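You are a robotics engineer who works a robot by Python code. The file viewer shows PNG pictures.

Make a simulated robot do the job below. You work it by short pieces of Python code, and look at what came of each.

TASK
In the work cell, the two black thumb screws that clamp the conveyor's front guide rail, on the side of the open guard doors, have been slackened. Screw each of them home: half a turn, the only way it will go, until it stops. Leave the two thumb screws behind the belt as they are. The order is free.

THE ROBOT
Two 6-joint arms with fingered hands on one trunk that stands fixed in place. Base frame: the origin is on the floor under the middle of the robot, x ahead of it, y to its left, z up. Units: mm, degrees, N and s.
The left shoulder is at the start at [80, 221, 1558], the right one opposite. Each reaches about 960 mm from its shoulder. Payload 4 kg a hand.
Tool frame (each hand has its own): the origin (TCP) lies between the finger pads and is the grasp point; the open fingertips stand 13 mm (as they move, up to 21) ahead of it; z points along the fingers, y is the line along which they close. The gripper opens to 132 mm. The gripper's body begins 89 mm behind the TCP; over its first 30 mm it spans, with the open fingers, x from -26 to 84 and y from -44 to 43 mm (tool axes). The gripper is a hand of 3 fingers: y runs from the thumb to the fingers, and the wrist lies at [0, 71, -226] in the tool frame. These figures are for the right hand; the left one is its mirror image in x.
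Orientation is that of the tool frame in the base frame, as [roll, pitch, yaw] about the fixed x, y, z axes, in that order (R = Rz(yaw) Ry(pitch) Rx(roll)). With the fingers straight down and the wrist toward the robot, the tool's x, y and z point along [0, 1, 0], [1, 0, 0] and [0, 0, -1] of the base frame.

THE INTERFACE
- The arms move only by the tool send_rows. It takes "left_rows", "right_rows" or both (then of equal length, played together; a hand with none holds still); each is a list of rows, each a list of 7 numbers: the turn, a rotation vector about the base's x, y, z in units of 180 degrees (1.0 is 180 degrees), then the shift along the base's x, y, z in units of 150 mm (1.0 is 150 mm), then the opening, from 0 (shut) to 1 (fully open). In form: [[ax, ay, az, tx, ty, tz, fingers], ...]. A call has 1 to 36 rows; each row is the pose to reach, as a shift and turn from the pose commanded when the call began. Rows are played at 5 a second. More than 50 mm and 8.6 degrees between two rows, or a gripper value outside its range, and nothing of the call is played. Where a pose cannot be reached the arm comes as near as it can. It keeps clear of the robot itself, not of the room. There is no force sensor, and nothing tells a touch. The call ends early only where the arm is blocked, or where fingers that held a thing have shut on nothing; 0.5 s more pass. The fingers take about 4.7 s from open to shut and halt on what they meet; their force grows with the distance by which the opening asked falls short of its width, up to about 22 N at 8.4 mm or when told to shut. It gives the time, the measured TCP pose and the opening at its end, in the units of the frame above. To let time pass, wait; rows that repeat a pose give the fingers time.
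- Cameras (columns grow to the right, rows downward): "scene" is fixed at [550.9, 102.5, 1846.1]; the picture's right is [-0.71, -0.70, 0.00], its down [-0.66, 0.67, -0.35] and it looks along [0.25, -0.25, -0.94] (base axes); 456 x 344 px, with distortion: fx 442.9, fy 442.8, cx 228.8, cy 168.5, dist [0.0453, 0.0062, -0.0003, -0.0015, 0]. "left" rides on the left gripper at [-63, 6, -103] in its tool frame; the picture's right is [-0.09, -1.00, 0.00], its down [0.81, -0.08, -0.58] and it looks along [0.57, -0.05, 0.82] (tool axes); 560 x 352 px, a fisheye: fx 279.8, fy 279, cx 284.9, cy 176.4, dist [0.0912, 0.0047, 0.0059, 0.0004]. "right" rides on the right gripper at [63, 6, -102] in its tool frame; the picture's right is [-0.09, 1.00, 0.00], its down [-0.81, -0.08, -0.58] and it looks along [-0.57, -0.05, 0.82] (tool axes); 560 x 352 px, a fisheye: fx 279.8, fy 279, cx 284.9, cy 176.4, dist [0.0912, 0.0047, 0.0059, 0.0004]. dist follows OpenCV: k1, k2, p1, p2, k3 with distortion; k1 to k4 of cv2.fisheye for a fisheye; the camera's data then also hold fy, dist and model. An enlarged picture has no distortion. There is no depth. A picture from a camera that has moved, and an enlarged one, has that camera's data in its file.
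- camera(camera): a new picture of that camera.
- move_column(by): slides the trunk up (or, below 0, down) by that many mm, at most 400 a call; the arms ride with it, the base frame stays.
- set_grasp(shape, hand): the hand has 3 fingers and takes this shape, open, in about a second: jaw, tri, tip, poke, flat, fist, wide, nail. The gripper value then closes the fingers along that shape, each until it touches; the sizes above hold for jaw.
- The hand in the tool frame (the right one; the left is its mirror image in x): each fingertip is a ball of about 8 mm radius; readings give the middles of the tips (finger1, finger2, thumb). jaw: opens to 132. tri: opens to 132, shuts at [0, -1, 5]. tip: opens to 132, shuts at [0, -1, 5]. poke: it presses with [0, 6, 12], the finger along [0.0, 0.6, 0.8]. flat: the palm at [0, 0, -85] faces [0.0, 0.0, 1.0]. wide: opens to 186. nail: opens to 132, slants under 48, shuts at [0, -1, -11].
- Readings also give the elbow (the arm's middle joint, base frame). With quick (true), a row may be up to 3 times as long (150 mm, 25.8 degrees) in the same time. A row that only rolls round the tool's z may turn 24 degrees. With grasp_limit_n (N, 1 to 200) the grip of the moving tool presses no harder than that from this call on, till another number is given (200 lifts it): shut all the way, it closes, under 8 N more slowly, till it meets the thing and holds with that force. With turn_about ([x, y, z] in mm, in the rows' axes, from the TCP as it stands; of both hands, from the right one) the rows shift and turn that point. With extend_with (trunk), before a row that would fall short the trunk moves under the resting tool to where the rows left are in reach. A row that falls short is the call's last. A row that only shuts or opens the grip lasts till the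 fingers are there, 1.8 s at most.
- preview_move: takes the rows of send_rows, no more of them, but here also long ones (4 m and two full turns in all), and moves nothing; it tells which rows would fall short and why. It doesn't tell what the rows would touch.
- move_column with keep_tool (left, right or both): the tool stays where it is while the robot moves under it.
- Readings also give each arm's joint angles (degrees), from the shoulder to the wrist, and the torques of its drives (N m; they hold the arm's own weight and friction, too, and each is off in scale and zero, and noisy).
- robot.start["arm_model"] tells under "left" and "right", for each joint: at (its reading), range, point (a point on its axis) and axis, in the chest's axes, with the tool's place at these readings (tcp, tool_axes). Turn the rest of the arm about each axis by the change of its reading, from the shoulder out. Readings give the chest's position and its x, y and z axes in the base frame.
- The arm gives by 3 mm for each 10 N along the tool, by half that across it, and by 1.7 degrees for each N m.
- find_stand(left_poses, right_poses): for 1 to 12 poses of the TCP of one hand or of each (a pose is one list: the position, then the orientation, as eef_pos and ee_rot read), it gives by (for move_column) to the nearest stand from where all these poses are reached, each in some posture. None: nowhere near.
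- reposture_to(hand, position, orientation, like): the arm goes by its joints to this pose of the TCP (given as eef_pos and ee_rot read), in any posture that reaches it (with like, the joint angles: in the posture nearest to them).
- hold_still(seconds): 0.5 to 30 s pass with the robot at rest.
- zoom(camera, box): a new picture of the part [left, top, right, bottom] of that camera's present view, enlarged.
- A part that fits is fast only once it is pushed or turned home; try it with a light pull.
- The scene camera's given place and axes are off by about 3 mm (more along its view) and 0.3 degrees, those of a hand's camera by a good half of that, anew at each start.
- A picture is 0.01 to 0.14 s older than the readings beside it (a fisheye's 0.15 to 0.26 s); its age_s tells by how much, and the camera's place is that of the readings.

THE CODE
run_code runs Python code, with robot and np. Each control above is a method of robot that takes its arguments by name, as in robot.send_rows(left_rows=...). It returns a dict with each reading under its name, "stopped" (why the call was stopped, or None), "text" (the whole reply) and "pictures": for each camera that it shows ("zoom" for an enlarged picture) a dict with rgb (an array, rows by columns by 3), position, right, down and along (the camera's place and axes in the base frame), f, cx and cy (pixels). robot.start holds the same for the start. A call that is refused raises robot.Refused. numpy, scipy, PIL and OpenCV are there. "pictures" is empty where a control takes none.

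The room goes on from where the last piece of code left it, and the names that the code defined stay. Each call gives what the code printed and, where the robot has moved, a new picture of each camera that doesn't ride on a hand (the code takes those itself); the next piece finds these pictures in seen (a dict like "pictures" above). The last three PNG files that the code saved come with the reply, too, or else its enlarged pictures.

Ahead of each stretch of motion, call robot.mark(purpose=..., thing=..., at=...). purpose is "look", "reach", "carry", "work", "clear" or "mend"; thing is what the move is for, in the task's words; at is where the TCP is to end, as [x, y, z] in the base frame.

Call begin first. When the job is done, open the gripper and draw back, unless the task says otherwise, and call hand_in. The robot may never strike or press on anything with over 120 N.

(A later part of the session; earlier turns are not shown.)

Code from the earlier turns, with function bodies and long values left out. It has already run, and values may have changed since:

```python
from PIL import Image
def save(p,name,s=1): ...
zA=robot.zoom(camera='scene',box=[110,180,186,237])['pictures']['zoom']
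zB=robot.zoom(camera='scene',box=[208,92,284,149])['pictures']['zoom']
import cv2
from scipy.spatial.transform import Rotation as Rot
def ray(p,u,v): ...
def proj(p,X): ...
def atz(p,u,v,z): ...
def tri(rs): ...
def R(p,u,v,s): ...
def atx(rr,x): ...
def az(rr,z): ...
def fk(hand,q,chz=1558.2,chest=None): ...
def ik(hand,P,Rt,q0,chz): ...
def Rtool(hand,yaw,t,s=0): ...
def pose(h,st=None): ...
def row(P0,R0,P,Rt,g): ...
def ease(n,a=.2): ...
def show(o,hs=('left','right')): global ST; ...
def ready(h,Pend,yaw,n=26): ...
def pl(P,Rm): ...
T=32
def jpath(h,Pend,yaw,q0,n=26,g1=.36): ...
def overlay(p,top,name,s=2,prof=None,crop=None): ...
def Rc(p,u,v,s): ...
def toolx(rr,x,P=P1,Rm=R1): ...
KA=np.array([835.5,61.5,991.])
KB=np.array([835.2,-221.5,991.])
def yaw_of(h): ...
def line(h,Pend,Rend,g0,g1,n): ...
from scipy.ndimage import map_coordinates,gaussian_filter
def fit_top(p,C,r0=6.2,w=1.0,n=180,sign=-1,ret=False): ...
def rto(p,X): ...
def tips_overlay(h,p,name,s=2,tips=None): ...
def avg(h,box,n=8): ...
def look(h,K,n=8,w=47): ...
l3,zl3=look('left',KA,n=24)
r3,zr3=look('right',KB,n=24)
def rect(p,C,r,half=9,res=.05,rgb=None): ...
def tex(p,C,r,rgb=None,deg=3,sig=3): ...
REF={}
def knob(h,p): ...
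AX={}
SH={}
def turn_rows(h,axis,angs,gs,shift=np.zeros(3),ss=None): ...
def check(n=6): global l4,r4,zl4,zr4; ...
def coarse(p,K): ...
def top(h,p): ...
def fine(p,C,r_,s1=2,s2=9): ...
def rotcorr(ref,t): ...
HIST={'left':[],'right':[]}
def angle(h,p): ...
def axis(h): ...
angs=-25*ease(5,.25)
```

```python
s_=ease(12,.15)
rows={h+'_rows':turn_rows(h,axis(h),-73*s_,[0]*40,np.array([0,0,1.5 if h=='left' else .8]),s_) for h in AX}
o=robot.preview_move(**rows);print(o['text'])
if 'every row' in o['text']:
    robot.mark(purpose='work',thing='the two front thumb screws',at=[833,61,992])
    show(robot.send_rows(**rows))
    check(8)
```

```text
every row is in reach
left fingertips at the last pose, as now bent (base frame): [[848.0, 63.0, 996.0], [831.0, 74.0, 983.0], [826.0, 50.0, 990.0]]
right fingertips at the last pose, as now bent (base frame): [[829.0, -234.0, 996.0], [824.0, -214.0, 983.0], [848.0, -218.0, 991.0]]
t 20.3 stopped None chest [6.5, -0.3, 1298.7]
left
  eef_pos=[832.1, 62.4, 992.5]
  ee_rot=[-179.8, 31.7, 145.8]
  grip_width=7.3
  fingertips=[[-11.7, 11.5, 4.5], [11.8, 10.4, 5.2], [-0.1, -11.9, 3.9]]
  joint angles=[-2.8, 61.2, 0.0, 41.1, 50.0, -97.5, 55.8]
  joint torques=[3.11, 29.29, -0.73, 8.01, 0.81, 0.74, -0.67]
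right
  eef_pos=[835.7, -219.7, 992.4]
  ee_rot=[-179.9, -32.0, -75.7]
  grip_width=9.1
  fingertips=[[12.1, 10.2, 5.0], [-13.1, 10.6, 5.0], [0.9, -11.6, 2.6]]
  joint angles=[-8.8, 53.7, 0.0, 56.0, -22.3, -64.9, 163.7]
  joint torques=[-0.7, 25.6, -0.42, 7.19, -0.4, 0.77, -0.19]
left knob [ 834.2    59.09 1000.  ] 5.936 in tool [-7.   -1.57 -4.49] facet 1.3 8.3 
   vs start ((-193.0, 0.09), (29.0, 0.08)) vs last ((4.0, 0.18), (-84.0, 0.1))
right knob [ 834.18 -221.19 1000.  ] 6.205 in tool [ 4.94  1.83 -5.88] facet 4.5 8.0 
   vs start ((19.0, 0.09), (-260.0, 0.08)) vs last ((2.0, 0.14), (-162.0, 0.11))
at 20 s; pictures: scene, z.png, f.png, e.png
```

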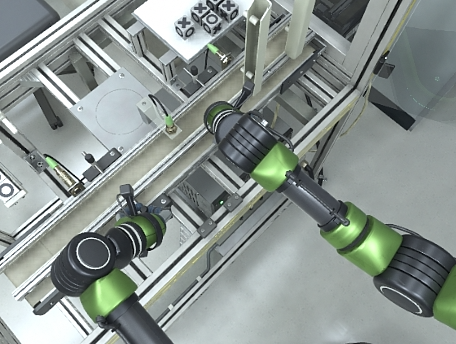

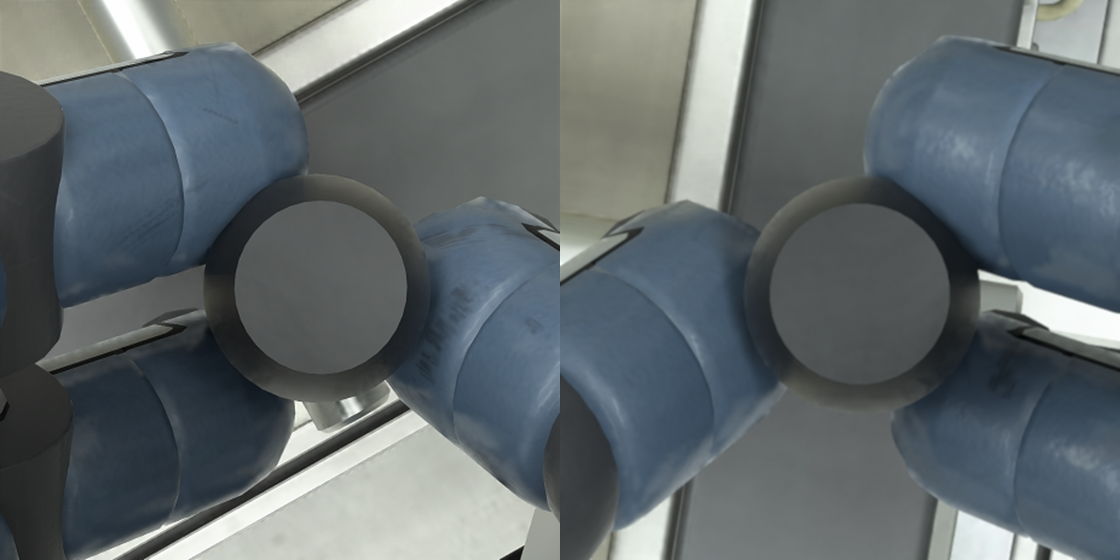

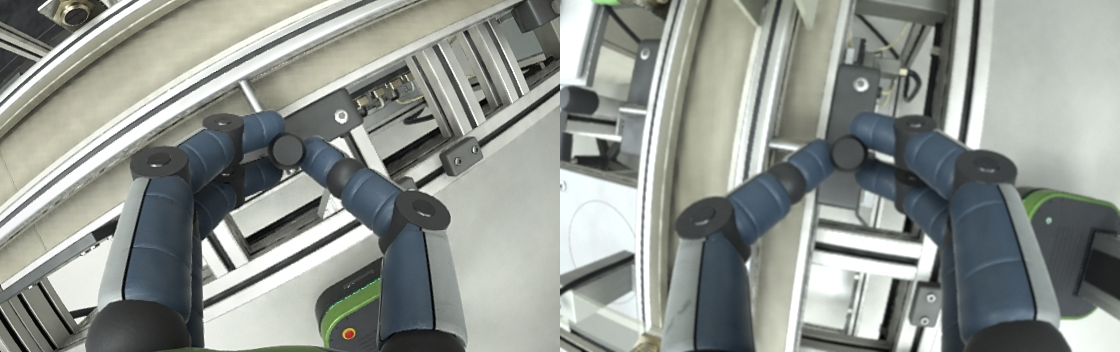

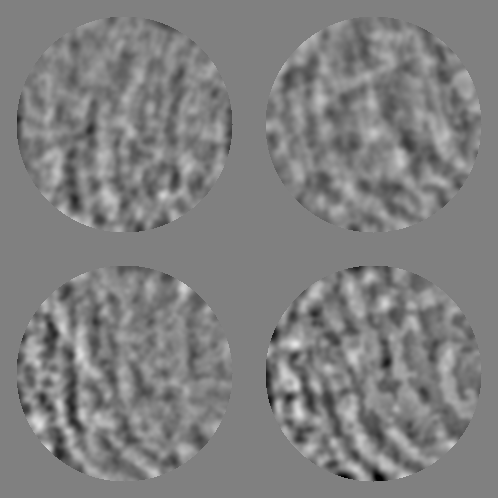

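```python
s_=np.r_[0,ease(14,.15)]
rows={}
for h in AX:
    ax=axis(h);tgt=np.array([835.5,60.3,0]) if h=='left' else np.array([834.7,-222.0,0])
    sh=tgt-ax;sh[2]=993.3-pose(h)[0][2];sh[:2]*=.6;print(h,ax,sh)
    rows[h+'_rows']=turn_rows(h,ax,np.r_[98*s_,98],[.2]*len(s_)+[0],sh,np.r_[s_,1])
o=robot.preview_move(**rows);print(o['text'])
if 'every row' in o['text']:
    robot.mark(purpose='reach',thing='the two front thumb screws',at=[835,58,993])
    show(robot.send_rows(**rows))
    check(6)
```

```text
left [835.2   62.09 988.07] [ 0.18 -1.07  0.8 ]
right [ 834.94 -222.74  987.99] [-0.14  0.44  0.9 ]
every row is in reach
left fingertips at the last pose, as now bent (base frame): [[831.0, 75.0, 997.0], [823.0, 56.0, 984.0], [847.0, 55.0, 991.0]]
right fingertips at the last pose, as now bent (base frame): [[847.0, -226.0, 997.0], [828.0, -234.0, 984.0], [828.0, -210.0, 992.0]]
t 26.6 stopped None chest [5.8, -0.5, 1298.7]
left
  eef_pos=[836.0, 59.1, 993.4]
  ee_rot=[179.8, 31.7, -116.5]
  grip_width=9.0
  fingertips=[[-11.7, 11.5, 4.5], [11.3, 10.8, 5.1], [-0.1, -12.1, 2.8]]
  joint angles=[-20.4, 57.9, 0.0, 47.9, -22.4, -61.3, 165.0]
  joint torques=[1.76, 25.09, -0.9, 5.88, -0.61, 0.33, -0.39]
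right
  eef_pos=[831.4, -221.3, 994.8]
  ee_rot=[180.0, -32.0, 21.9]
  grip_width=10.0
  fingertips=[[11.6, 12.1, 5.6], [-11.5, 10.4, 4.6], [0.9, -11.6, 2.6]]
  joint angles=[9.5, 56.2, 0.0, 51.4, 50.6, -100.5, 59.7]
  joint torques=[0.8, 23.51, 0.06, 6.53, 0.69, 0.45, -0.25]
left knob [ 836.74   62.07 1000.  ] 5.957 in tool [-6.01  0.68 -4.04] facet 1.1 8.9 
   vs start ((-159.0, 0.13), (71.0, 0.1)) vs last ((-95.0, 0.12), (-75.0, 0.08))
right knob [ 834.77 -222.18 1000.  ] 6.183 in tool [ 5.13  2.07 -2.92] facet -4.7 8.4 
   vs start ((-205.0, 0.2), (-16.0, 0.15)) vs last ((-173.0, 0.08), (-47.0, 0.07))
at 27 s; pictures: scene, z.png, f.png, e.png
```

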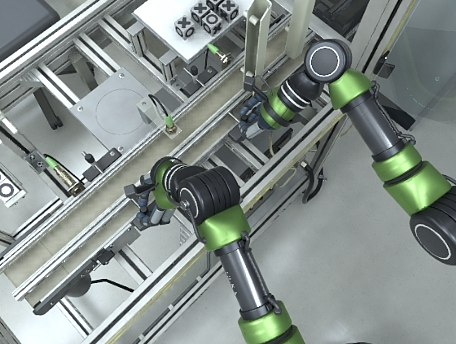

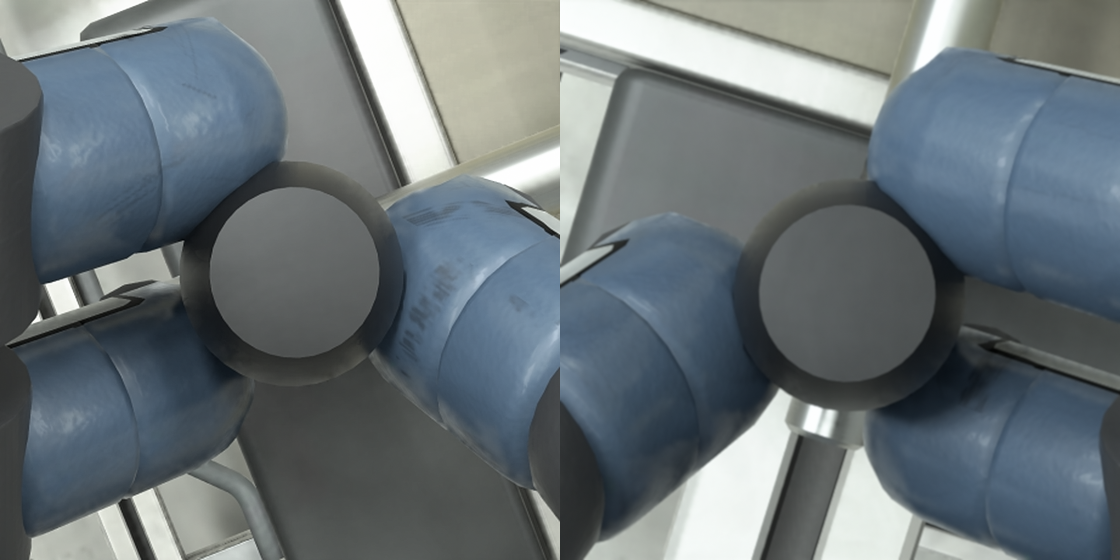

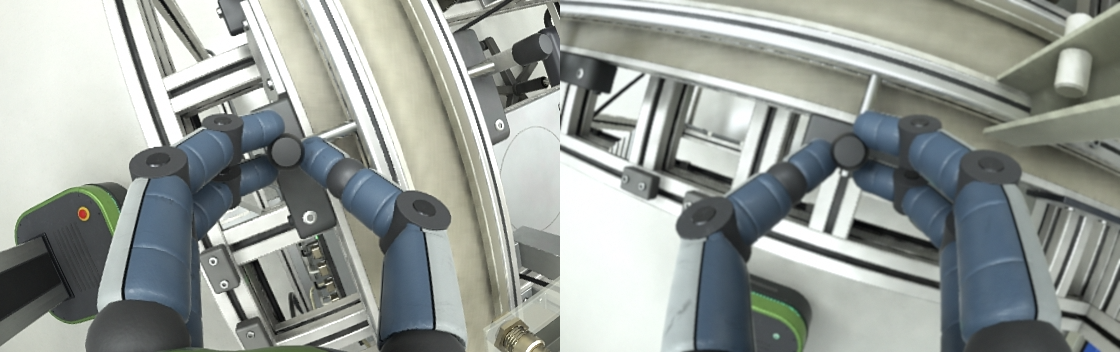

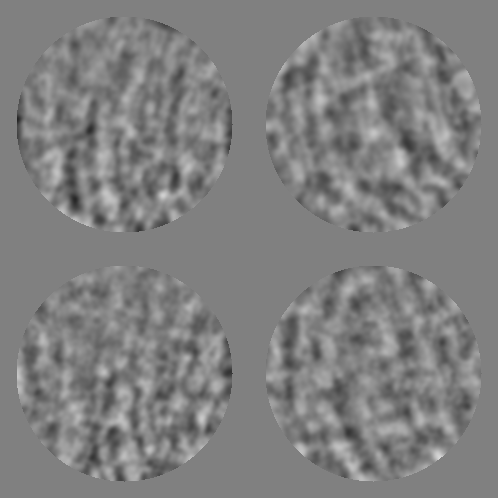

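```python
s_=ease(13,.15)
rows={h+'_rows':turn_rows(h,axis(h),(-75.5 if h=='left' else -80)*s_,[0]*40,np.array([0,0,-.5 if h=='left' else -1.2]),s_) for h in AX}
o=robot.preview_move(**rows);print(o['text'])
if 'every row' in o['text']:
    robot.mark(purpose='work',thing='the two front thumb screws',at=[833,61,993])
    show(robot.send_rows(**rows))
    check(6)
```

```text
every row is in reach
left fingertips at the last pose, as now bent (base frame): [[847.0, 69.0, 996.0], [827.0, 73.0, 983.0], [832.0, 48.0, 992.0]]
right fingertips at the last pose, as now bent (base frame): [[831.0, -236.0, 996.0], [822.0, -218.0, 984.0], [845.0, -214.0, 991.0]]
t 29.8 stopped None chest [5.7, 0.7, 1298.0]
left
  eef_pos=[833.6, 60.1, 992.7]
  ee_rot=[-180.0, 31.8, 168.8]
  grip_width=9.3
  fingertips=[[-12.2, 10.6, 3.9], [12.1, 10.2, 4.7], [-0.1, -12.1, 2.8]]
  joint angles=[-5.9, 51.5, 0.0, 60.5, 42.9, -85.6, 79.8]
  joint torques=[3.08, 24.32, -1.05, 6.37, -0.06, -0.05, -0.38]
right
  eef_pos=[835.0, -218.7, 994.0]
  ee_rot=[179.6, -31.9, -57.5]
  grip_width=10.2
  fingertips=[[12.4, 10.8, 3.8], [-11.1, 9.7, 4.6], [0.9, -11.6, 2.6]]
  joint angles=[-6.1, 48.2, 0.0, 67.1, -5.2, -66.1, 141.9]
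  joint torques=[1.14, 20.83, 0.25, 5.19, -0.51, 0.39, -0.03]
left knob [ 835.54   58.83 1000.  ] 5.912 in tool [-5.67 -0.87 -5.07] facet -3.4 8.4 
   vs start ((-25.0, 0.11), (73.0, 0.1)) vs last ((-248.0, 0.11), (8.0, 0.1))
right knob [ 834.15 -221.28 1000.  ] 6.122 in tool [ 4.63  2.14 -4.17] facet 4.5 8.7 
   vs start ((-252.0, 0.12), (-146.0, 0.09)) vs last ((-131.0, 0.11), (-96.0, 0.06))
at 30 s; pictures: scene, z.png, f.png, e.png
```

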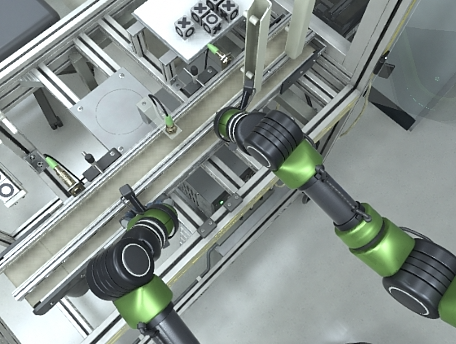

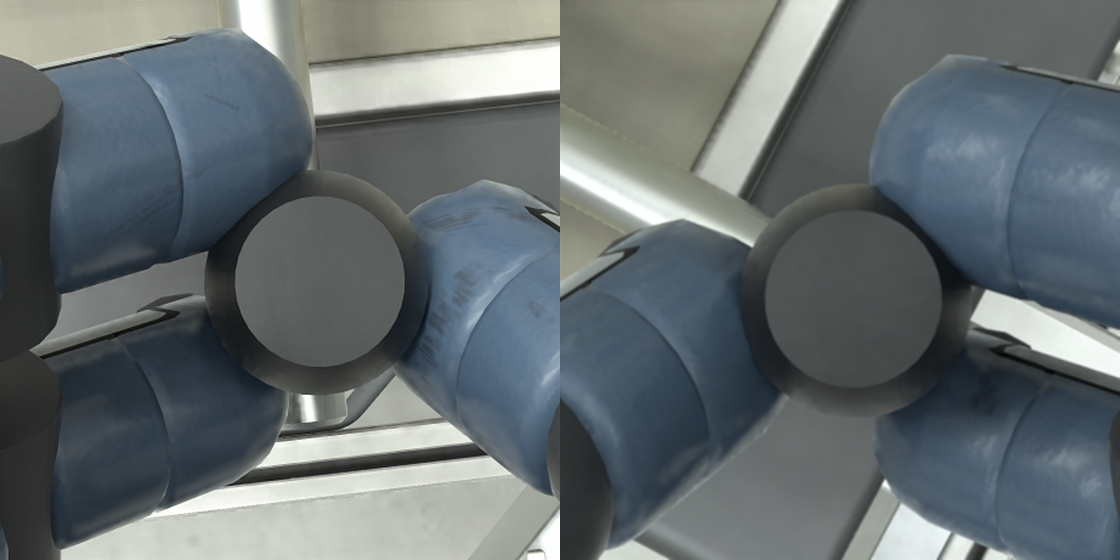

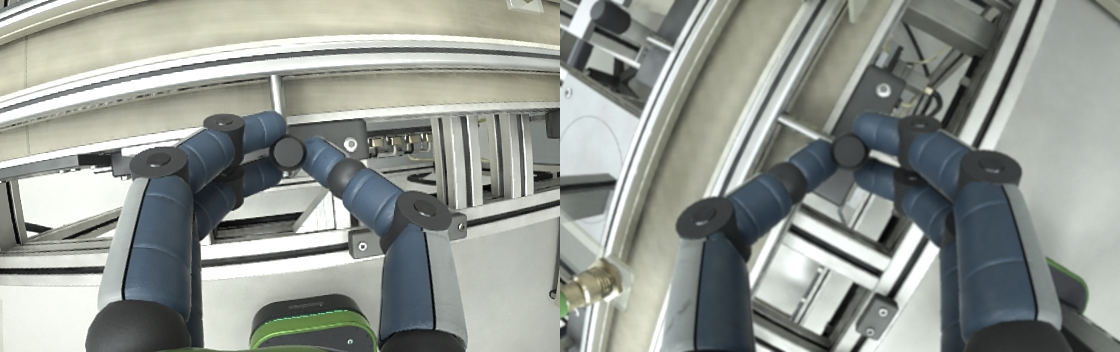

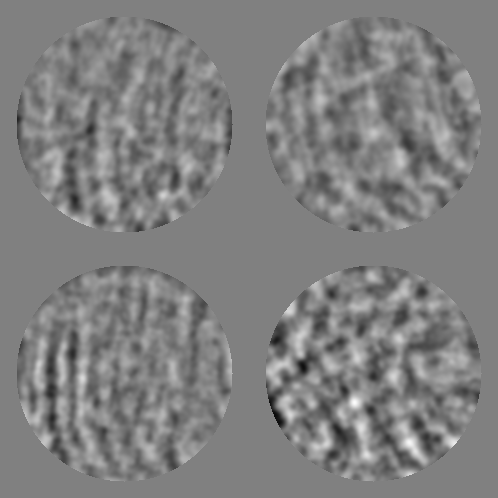

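```python
s_=ease(5,.2)
rows={h+'_rows':turn_rows(h,axis(h),(-13 if h=='left' else -11)*s_,[0]*40) for h in AX}
show(robot.send_rows(**rows))
check(6)
```

```text
t 31.4 stopped None chest [5.7, 0.8, 1298.0]
left
  eef_pos=[833.6, 60.5, 992.6]
  ee_rot=[-179.7, 31.7, 155.8]
  grip_width=9.5
  fingertips=[[-12.2, 10.6, 3.9], [12.1, 10.2, 4.7], [-0.1, -12.1, 2.8]]
  joint angles=[-3.9, 56.2, 0.0, 51.1, 48.3, -92.7, 66.6]
  joint torques=[3.77, 26.13, -1.18, 6.64, -0.01, 0.43, -0.64]
right
  eef_pos=[835.3, -219.2, 994.1]
  ee_rot=[179.9, -31.7, -68.7]
  grip_width=10.3
  fingertips=[[12.4, 10.8, 3.8], [-11.1, 9.7, 4.6], [0.9, -11.6, 2.6]]
  joint angles=[-7.8, 51.3, 0.0, 61.0, -15.5, -65.2, 155.1]
  joint torques=[0.74, 20.91, 0.44, 4.81, -0.54, -0.05, 0.08]
left knob [ 834.17   59.68 1000.  ] 5.943 in tool [-4.62 -0.54 -5.84] facet 4.9 8.3 
   vs start ((-124.0, 0.13), (2.0, 0.12)) vs last ((2.0, 0.36), (-256.0, 0.1))
right knob [ 834.2  -221.51 1000.  ] 6.166 in tool [ 4.59  1.87 -4.1 ] facet 4.3 9.0 
   vs start ((-69.0, 0.11), (-239.0, 0.09)) vs last ((1.0, 0.39), (-106.0, 0.13))
at 31 s; pictures: scene, z.png, f.png, e.png
```

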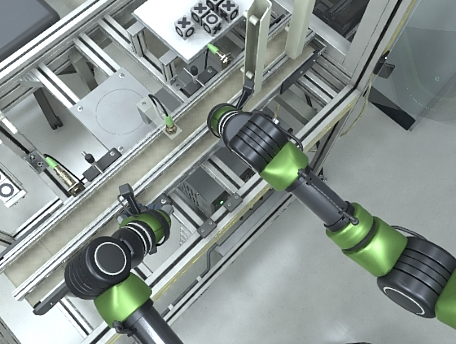

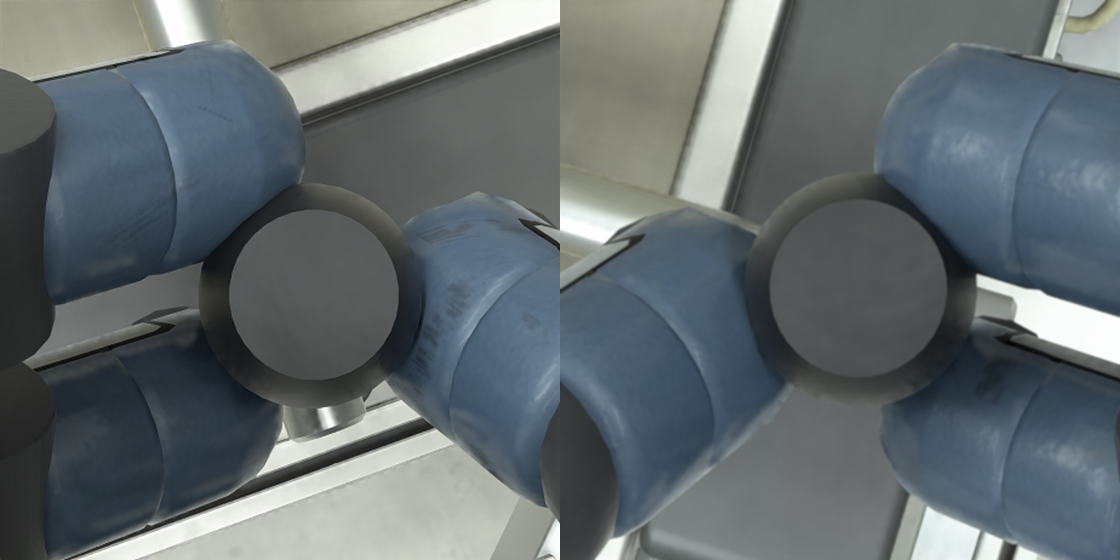

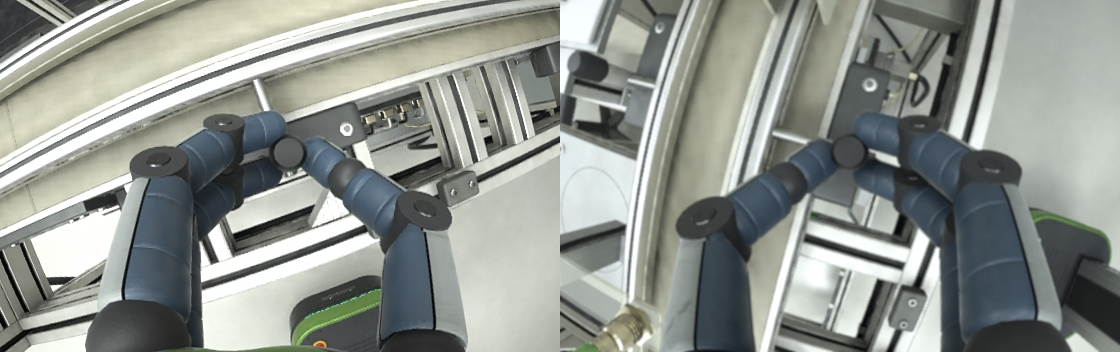

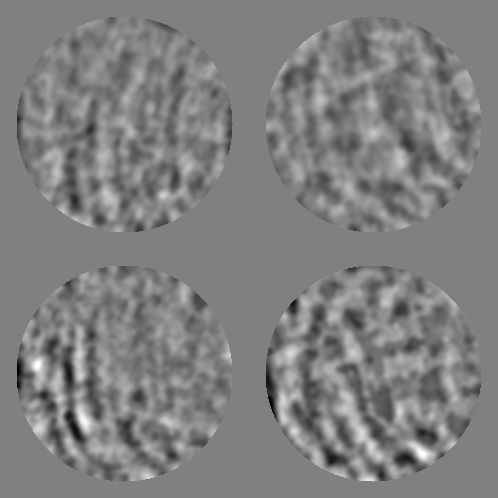

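```python
s_=ease(3,.2)
rows={h+'_rows':turn_rows(h,axis(h),-5*s_,[0]*40) for h in AX}
show(robot.send_rows(**rows))
check(6)
```

```text
t 32.4 stopped None chest [5.6, 0.9, 1298.0]
left
  eef_pos=[832.7, 60.8, 993.6]
  ee_rot=[-179.4, 31.7, 150.9]
  grip_width=9.1
  fingertips=[[-12.2, 10.6, 3.9], [12.1, 10.2, 4.7], [0.2, -12.9, 3.0]]
  joint angles=[-3.3, 58.7, 0.0, 46.2, 49.6, -95.1, 61.3]
  joint torques=[4.54, 24.82, -0.46, 5.38, -0.14, -0.26, -0.25]
right
  eef_pos=[835.4, -219.2, 994.2]
  ee_rot=[179.9, -31.8, -73.3]
  grip_width=9.7
  fingertips=[[11.5, 11.0, 4.3], [-11.1, 9.7, 4.6], [0.9, -11.6, 2.6]]
  joint angles=[-8.5, 53.1, 0.0, 57.5, -19.9, -65.1, 160.8]
  joint torques=[0.6, 20.87, -0.07, 4.67, -0.79, -0.01, -0.12]
left knob [ 834.     59.94 1000.  ] 6.004 in tool [-4.68 -0.17 -4.63] facet 0.7 8.7 
   vs start ((-108.0, 0.1), (-197.0, 0.1)) vs last ((0.0, 0.42), (-100.0, 0.07))
right knob [ 833.56 -220.48 1000.  ] 6.15 in tool [ 3.65  2.14 -4.56] facet 0.3 8.5 
   vs start ((-172.0, 0.11), (-144.0, 0.1)) vs last ((-1.0, 0.47), (-122.0, 0.12))
at 32 s; pictures: scene, z.png, f.png, e.png
```

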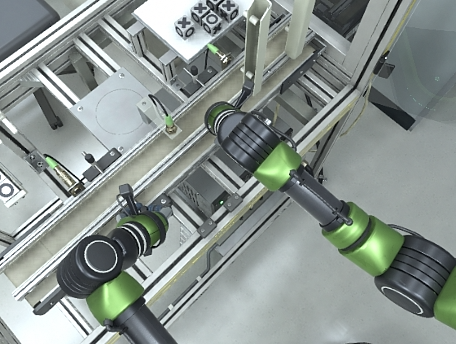

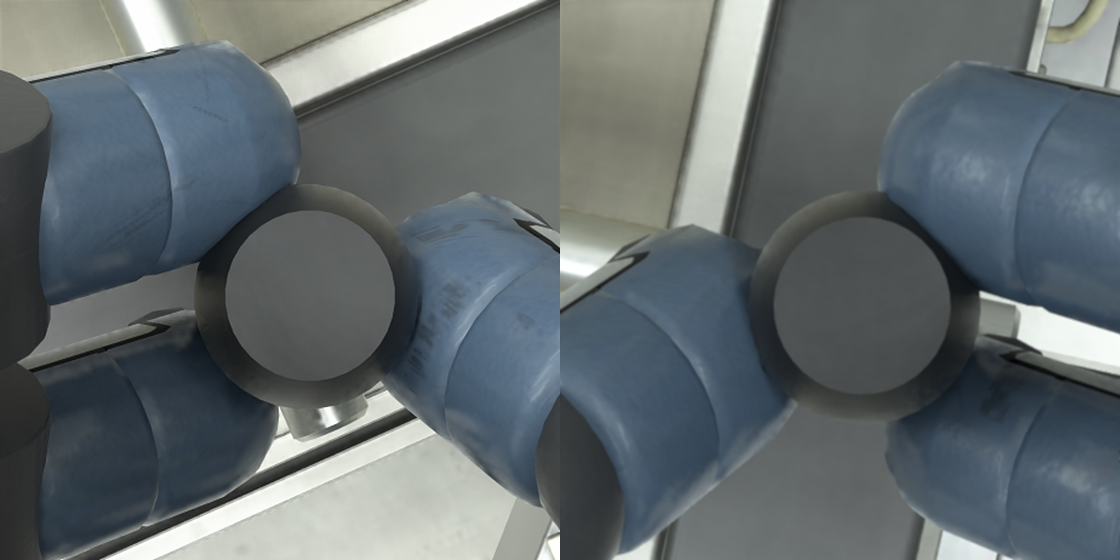

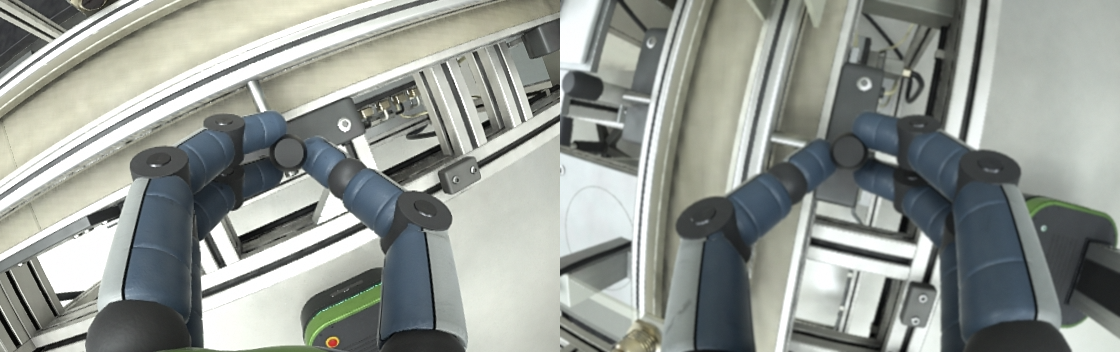

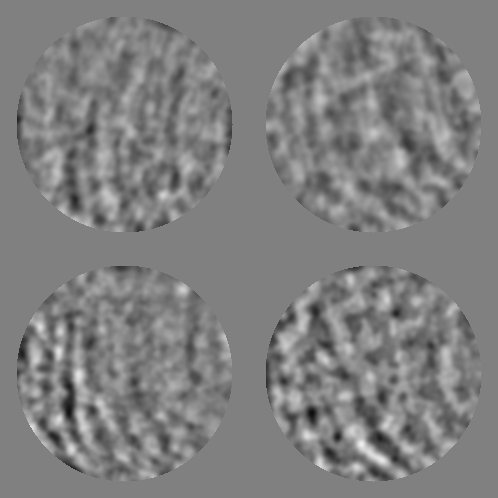

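```python
s_=ease(3,.2)
rows={h+'_rows':turn_rows(h,axis(h),-5.5*s_,[0]*40) for h in AX}
o=robot.preview_move(**rows);print(o['text'][:200])
show(robot.send_rows(**rows))
check(6)
```

```text
every row is in reach
left fingertips at the last pose, as now bent (base frame): [[848.0, 63.0, 997.0], [832.0, 75.0, 984.0], [826.0, 50.0, 992.0]]
right fingertips at the last pose, as now bent (bas
t 33.3 stopped None chest [5.3, 0.9, 1298.0]
left
  eef_pos=[832.6, 61.3, 993.7]
  ee_rot=[-179.7, 31.9, 145.4]
  grip_width=8.9
  fingertips=[[-12.2, 10.6, 3.9], [12.3, 9.4, 4.5], [0.0, -13.2, 3.6]]
  joint angles=[-2.7, 62.0, 0.0, 39.5, 50.2, -97.4, 54.8]
  joint torques=[4.11, 25.39, -0.24, 5.94, -0.08, -0.32, -0.49]
right
  eef_pos=[835.8, -219.4, 994.2]
  ee_rot=[179.8, -31.7, -78.9]
  grip_width=9.4
  fingertips=[[11.5, 11.0, 4.3], [-11.1, 9.7, 4.6], [0.9, -11.6, 2.6]]
  joint angles=[-9.2, 55.7, 0.0, 52.4, -25.1, -65.1, 168.0]
  joint torques=[0.36, 21.12, -0.17, 4.48, -0.55, -0.12, 0.08]
left knob [ 833.11   60.97 1000.  ] 5.946 in tool [-3.85 -0.01 -5.03] facet -1.0 8.3 
   vs start ((60.0, 0.14), (-122.0, 0.14)) vs last ((0.0, 0.46), (-35.0, 0.11))
right knob [ 833.89 -220.89 1000.  ] 6.21 in tool [ 3.98  2.17 -4.35] facet -0.4 8.4 
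   vs start ((-259.0, 0.1), (-29.0, 0.09)) vs last ((0.0, 0.37), (-239.0, 0.2))
at 33 s; pictures: scene, z.png, f.png, e.png
```

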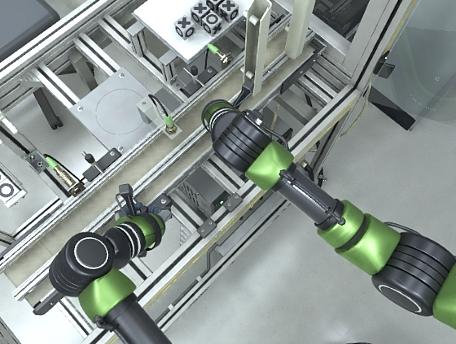

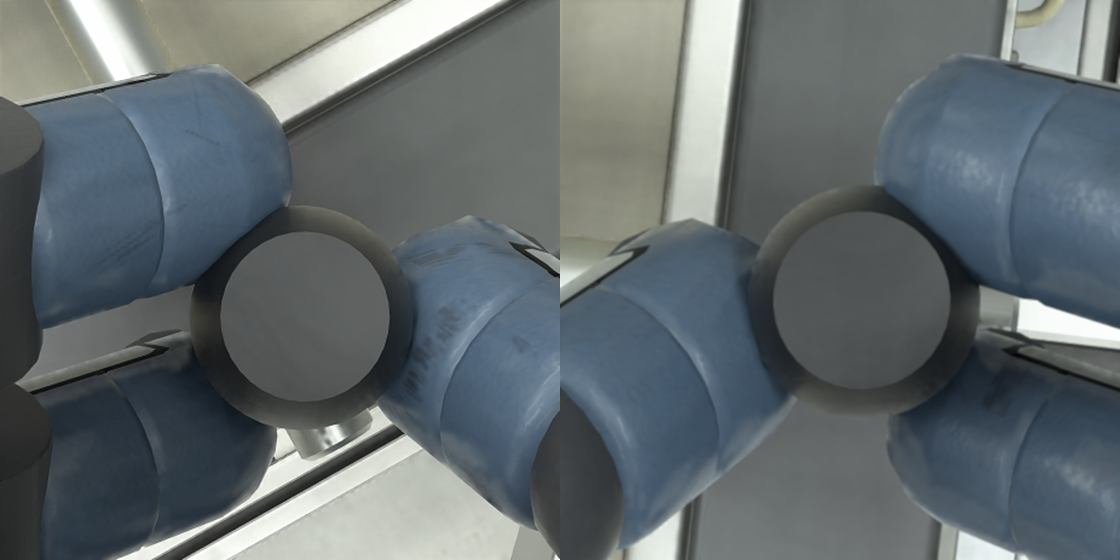

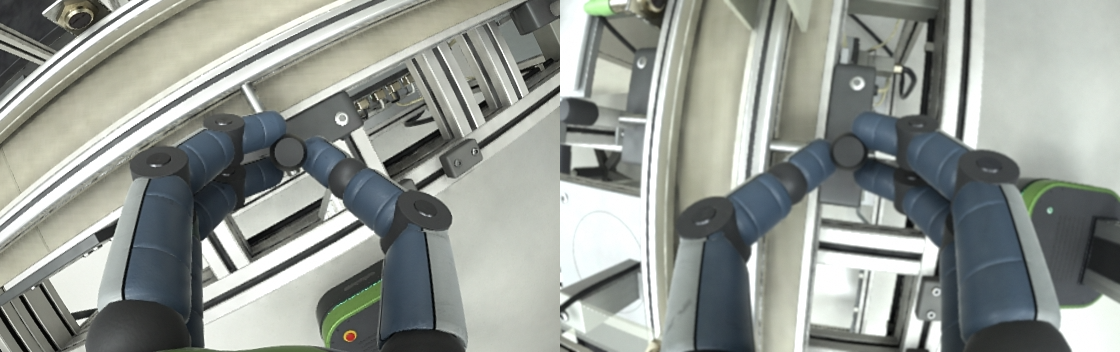

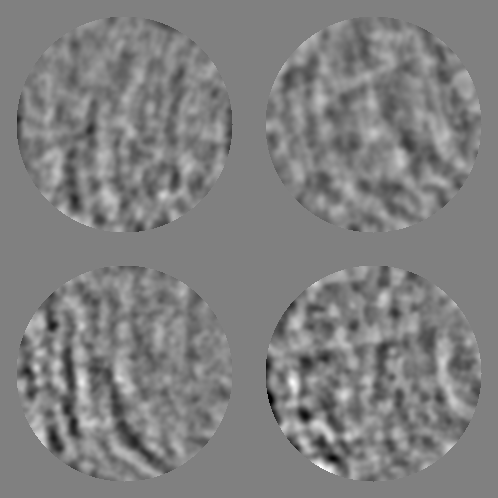

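```python
s_=ease(3,.2)
rows={h+'_rows':turn_rows(h,axis(h),(-4.5 if h=='left' else -3.2)*s_,[0]*40) for h in AX}
o=robot.preview_move(**rows);print(o['text'][:200])
if 'every row' in o['text']:
    show(robot.send_rows(**rows))
    check(6)
```

```text
every row is in reach
left fingertips at the last pose, as now bent (base frame): [[848.0, 62.0, 997.0], [832.0, 74.0, 984.0], [826.0, 51.0, 991.0]]
right fingertips at the last pose, as now bent (bas
t 34.5 stopped None chest [5.6, -0.8, 1299.9]
left
  eef_pos=[833.9, 60.8, 993.7]
  ee_rot=[-179.4, 31.5, 140.9]
  grip_width=9.1
  fingertips=[[-12.2, 10.6, 3.9], [12.3, 9.4, 4.5], [0.0, -13.2, 3.6]]
  joint angles=[-2.3, 66.8, 0.0, 29.9, 50.0, -98.2, 48.2]
  joint torques=[4.22, 27.26, -1.18, 6.17, -0.13, 0.97, -0.87]
right
  eef_pos=[836.2, -219.3, 994.6]
  ee_rot=[179.8, -31.7, -81.7]
  grip_width=9.5
  fingertips=[[11.5, 11.0, 4.3], [-11.1, 9.7, 4.6], [0.9, -11.6, 2.6]]
  joint angles=[-9.4, 57.1, 0.0, 49.6, -27.4, -65.2, 171.6]
  joint torques=[1.32, 21.9, -0.1, 5.12, -0.88, -0.54, -0.07]
left knob [ 832.87   60.73 1000.  ] 5.941 in tool [-2.65 -0.76 -5.76] facet -0.4 8.5 
   vs start ((68.0, 0.12), (-25.0, 0.11)) vs last ((4.0, 0.43), (-153.0, 0.14))
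right knob [ 834.77 -220.83 1000.  ] 6.148 in tool [ 3.95  1.65 -3.9 ] facet -0.1 8.3 
   vs start ((-31.0, 0.09), (-259.0, 0.08)) vs last ((0.0, 0.53), (-246.0, 0.12))
at 34 s; pictures: scene, z.png, f.png, e.png
```

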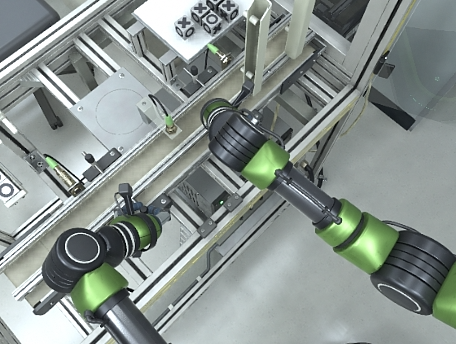

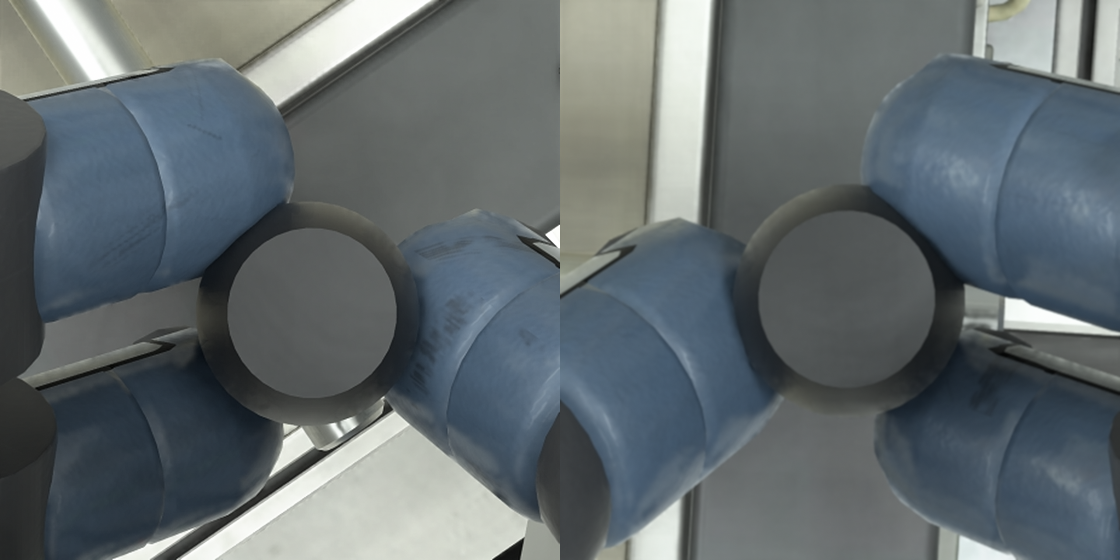

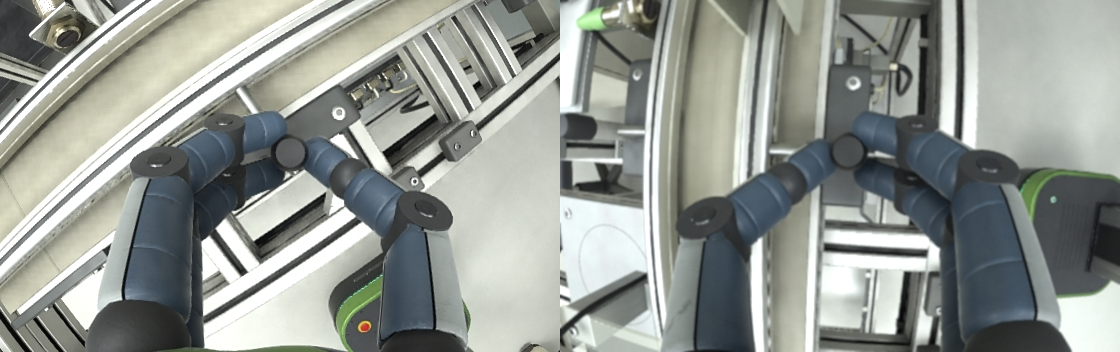

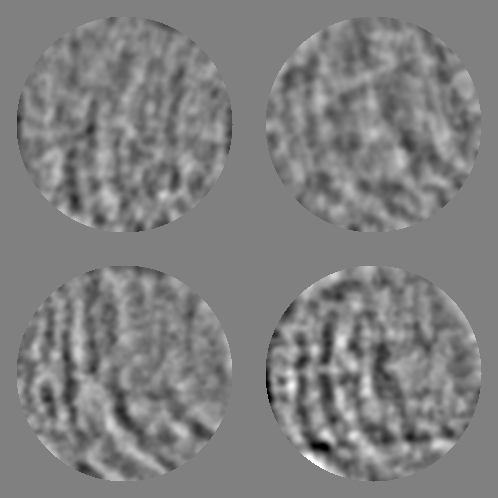

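```python
robot.mark(purpose='clear',thing='the two front thumb screws',at=[690,130,1060])
show(robot.send_rows(left_rows=[[0,0,0,0,0,0,.25]],right_rows=[[0,0,0,0,0,0,.25]]))
check(4)
def away(h,Pend,yaw,n=15):
    P0,R0=pose(h);Pend=np.array(Pend,float);C=P0+np.array([-15,0,75.]);rv=Rot.from_matrix(Rtool(h,yaw,T+8)@R0.T).as_rotvec();rows=[]
    for i,s in enumerate(ease(n,.25)):
        P=(1-s)**2*P0+2*s*(1-s)*C+s*s*Pend
        rows.append(row(P0,R0,P,Rot.from_rotvec(rv*s).as_matrix()@R0,min(1,.25+.75*(i+1)/n)))
    return rows
rows=dict(left_rows=away('left',[690,130,1060],200),right_rows=away('right',[690,-200,1060],-35))
print(robot.preview_move(**rows)['text'])
```

```text
t 36.6 stopped None chest [6.1, -0.5, 1300.0]
left
  eef_pos=[833.5, 60.6, 993.8]
  ee_rot=[-179.4, 31.7, 140.7]
  grip_width=33.6
  fingertips=[[-11.1, 24.9, 5.4], [12.1, 24.0, 4.9], [-0.5, -26.3, 3.9]]
  joint angles=[-2.3, 66.4, 0.0, 30.7, 50.0, -98.6, 48.3]
  joint torques=[0.7, 26.15, -1.46, 5.22, 0.7, -0.15, -0.31]
right
  eef_pos=[835.7, -219.2, 994.6]
  ee_rot=[179.8, -31.9, -82.3]
  grip_width=34.0
  fingertips=[[11.7, 25.6, 5.2], [-12.0, 24.3, 5.0], [-0.1, -25.2, 4.0]]
  joint angles=[-9.4, 57.0, 0.0, 49.8, -27.9, -65.4, 172.0]
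  joint torques=[-0.19, 24.53, -0.48, 5.93, -0.61, 0.59, -0.14]
left knob [ 832.88   59.99 1000.  ] 5.991 in tool [-3.18 -0.92 -5.31] facet -0.1 8.7 
   vs start ((-21.0, 0.12), (-109.0, 0.12)) vs last ((0.0, 0.55), (-79.0, 0.08))
right knob [ 834.57 -221.77 1000.  ] 6.183 in tool [ 4.88  1.48 -3.32] facet 0.2 8.4 
   vs start ((-168.0, 0.13), (-27.0, 0.06)) vs last ((-1.0, 0.21), (-260.0, 0.09))
every row is in reach
left fingertips at the last pose, as now bent (base frame): [[692.0, 158.0, 1064.0], [675.0, 152.0, 1049.0], [700.0, 108.0, 1057.0]]
right fingertips at the last pose, as now bent (base frame): [[686.0, -228.0, 1063.0], [671.0, -216.0, 1047.0], [706.0, -181.0, 1056.0]]
at 37 s; pictures: scene, z.png, f.png, e.png
```

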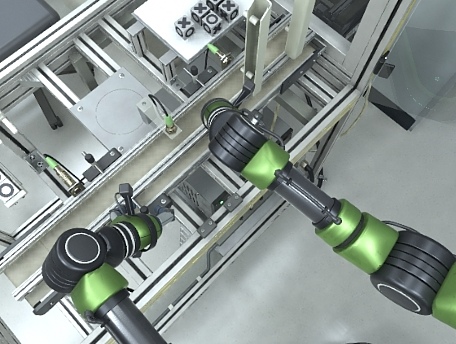

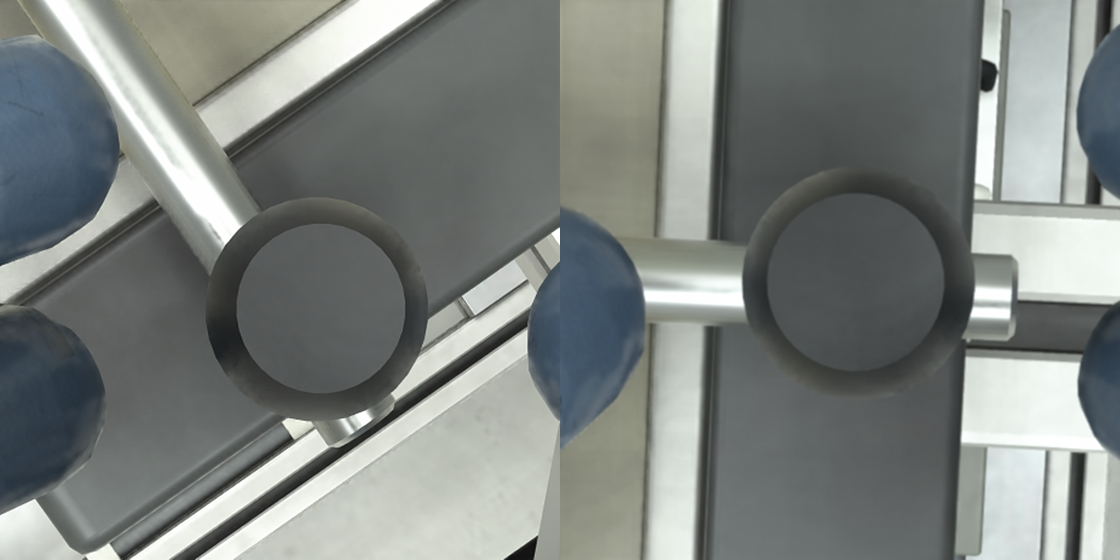

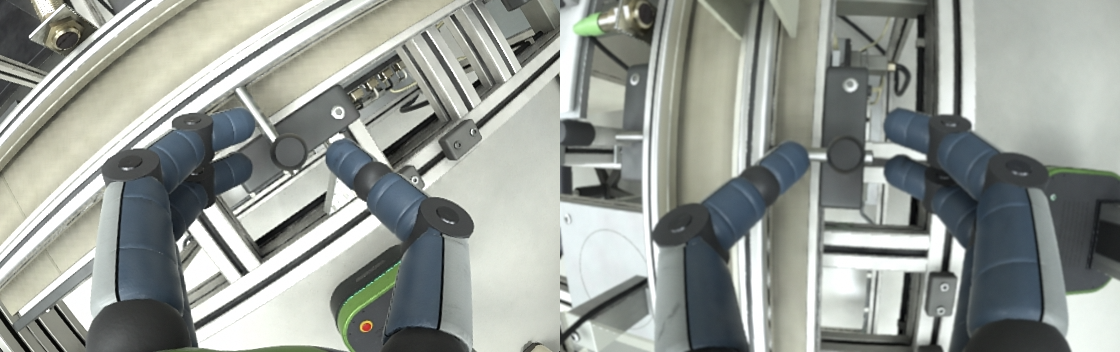

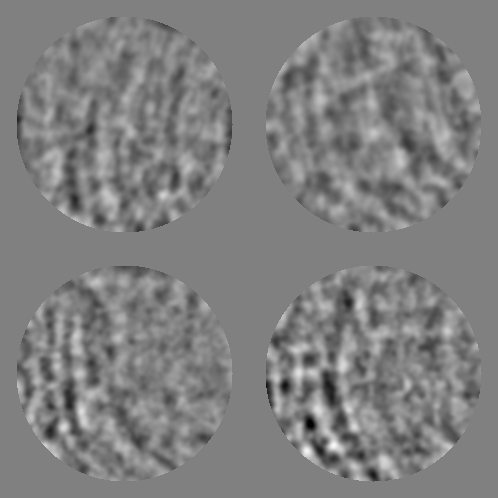

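```python
show(robot.send_rows(**rows))
zA2=robot.zoom(camera='scene',box=[110,180,186,237])['pictures']['zoom']
zB2=robot.zoom(camera='scene',box=[208,92,284,149])['pictures']['zoom']
sc2=robot.camera(camera='scene')['pictures']['scene'];save(sc2,'scene.png',3)
Image.fromarray(np.vstack([np.hstack([zA['rgb'],zB['rgb']]),np.hstack([zA2['rgb'],zB2['rgb']])]).astype(np.uint8)).save('cmp.png')
for h,K in (('left',KA),('right',KB)):
    try:
        f_,z_=look(h,K,n=6,w=35);angle(h,z_)
    except Exception as e: print(e)
```

```text
t 40.8 stopped None chest [3.0, 0.3, 1299.1]
left
  eef_pos=[689.7, 132.7, 1061.2]
  ee_rot=[179.6, 40.0, -160.4]
  grip_width=131.8
  fingertips=[[-12.0, 74.2, 5.8], [12.3, 74.5, 4.6], [0.8, -75.2, 4.2]]
  joint angles=[-9.2, 28.5, 0.0, 113.9, 18.5, -90.6, 113.2]
  joint torques=[0.66, 17.32, -1.06, 4.26, 0.04, 0.4, -0.38]
right
  eef_pos=[690.2, -200.4, 1059.3]
  ee_rot=[-179.5, -40.0, -35.5]
  grip_width=131.5
  fingertips=[[12.5, 74.0, 4.1], [-11.8, 75.6, 3.9], [-0.1, -76.3, 2.8]]
  joint angles=[-5.8, 28.0, 0.0, 114.2, 9.6, -88.2, 120.5]
  joint torques=[-0.47, 15.73, -0.18, 4.32, 0.0, 0.8, -0.2]
left knob [ 838.44   60.4  1000.  ] 6.015 in tool [ -49.42 -118.85  120.53] facet 0.1 34.7 
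   vs start ((15.0, 0.08), (-141.0, 0.08)) vs last ((-123.0, 0.09), (75.0, 0.08))
-23 is not a number from 0 to 352
at 41 s; pictures: scene, scene.png, cmp.png
```

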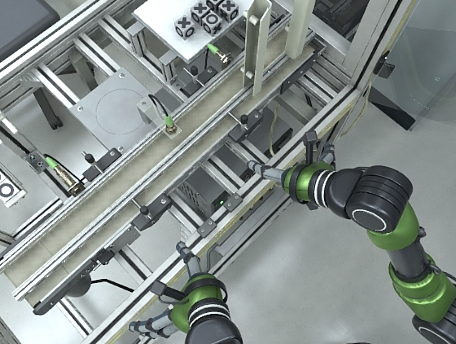

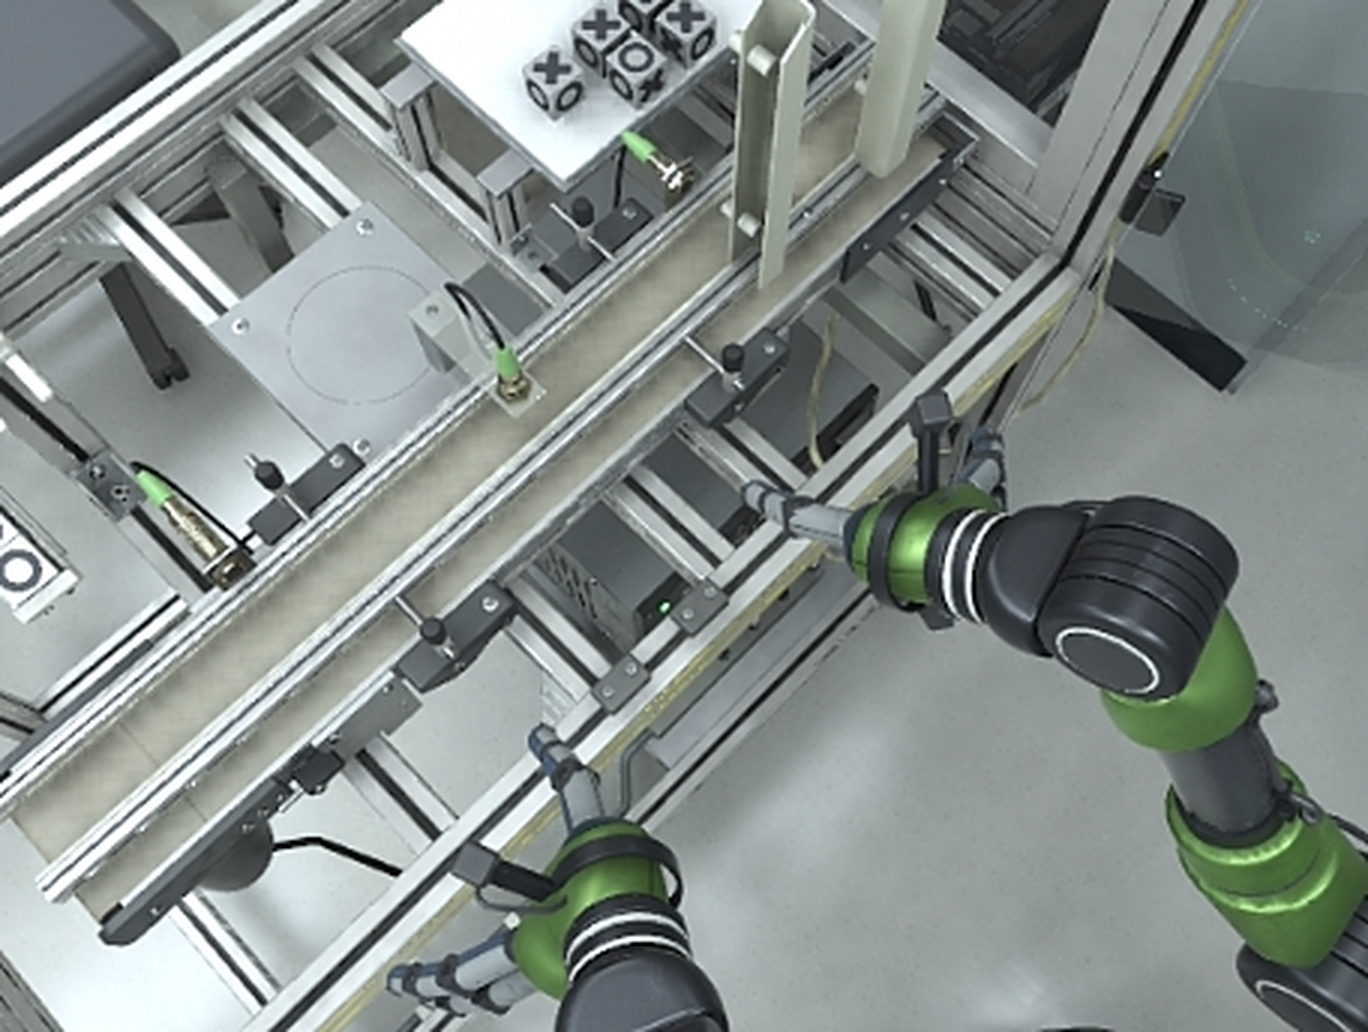

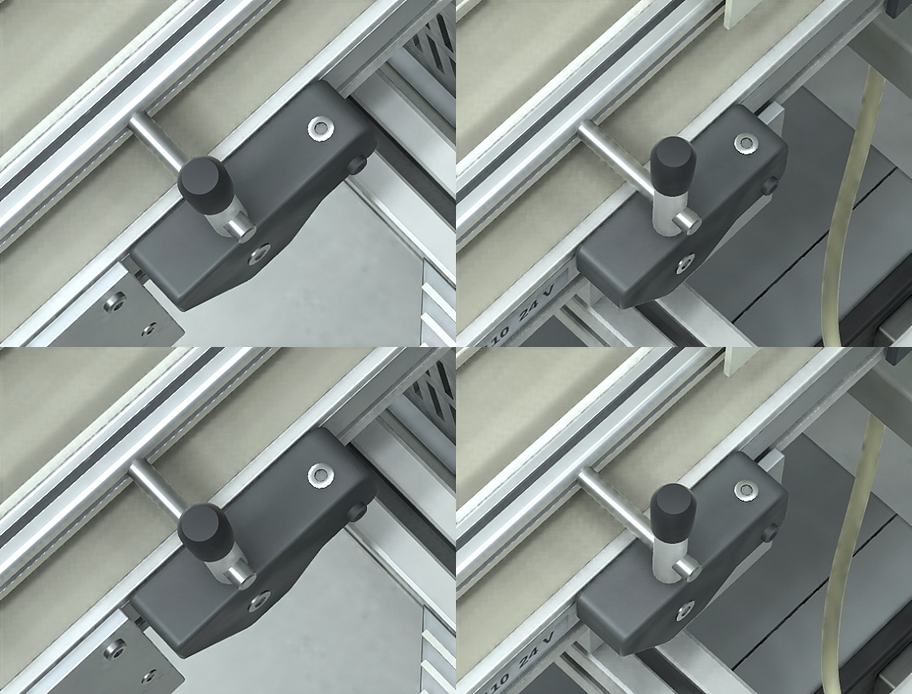

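Request:
hand_in()

```text
Handed in.
```

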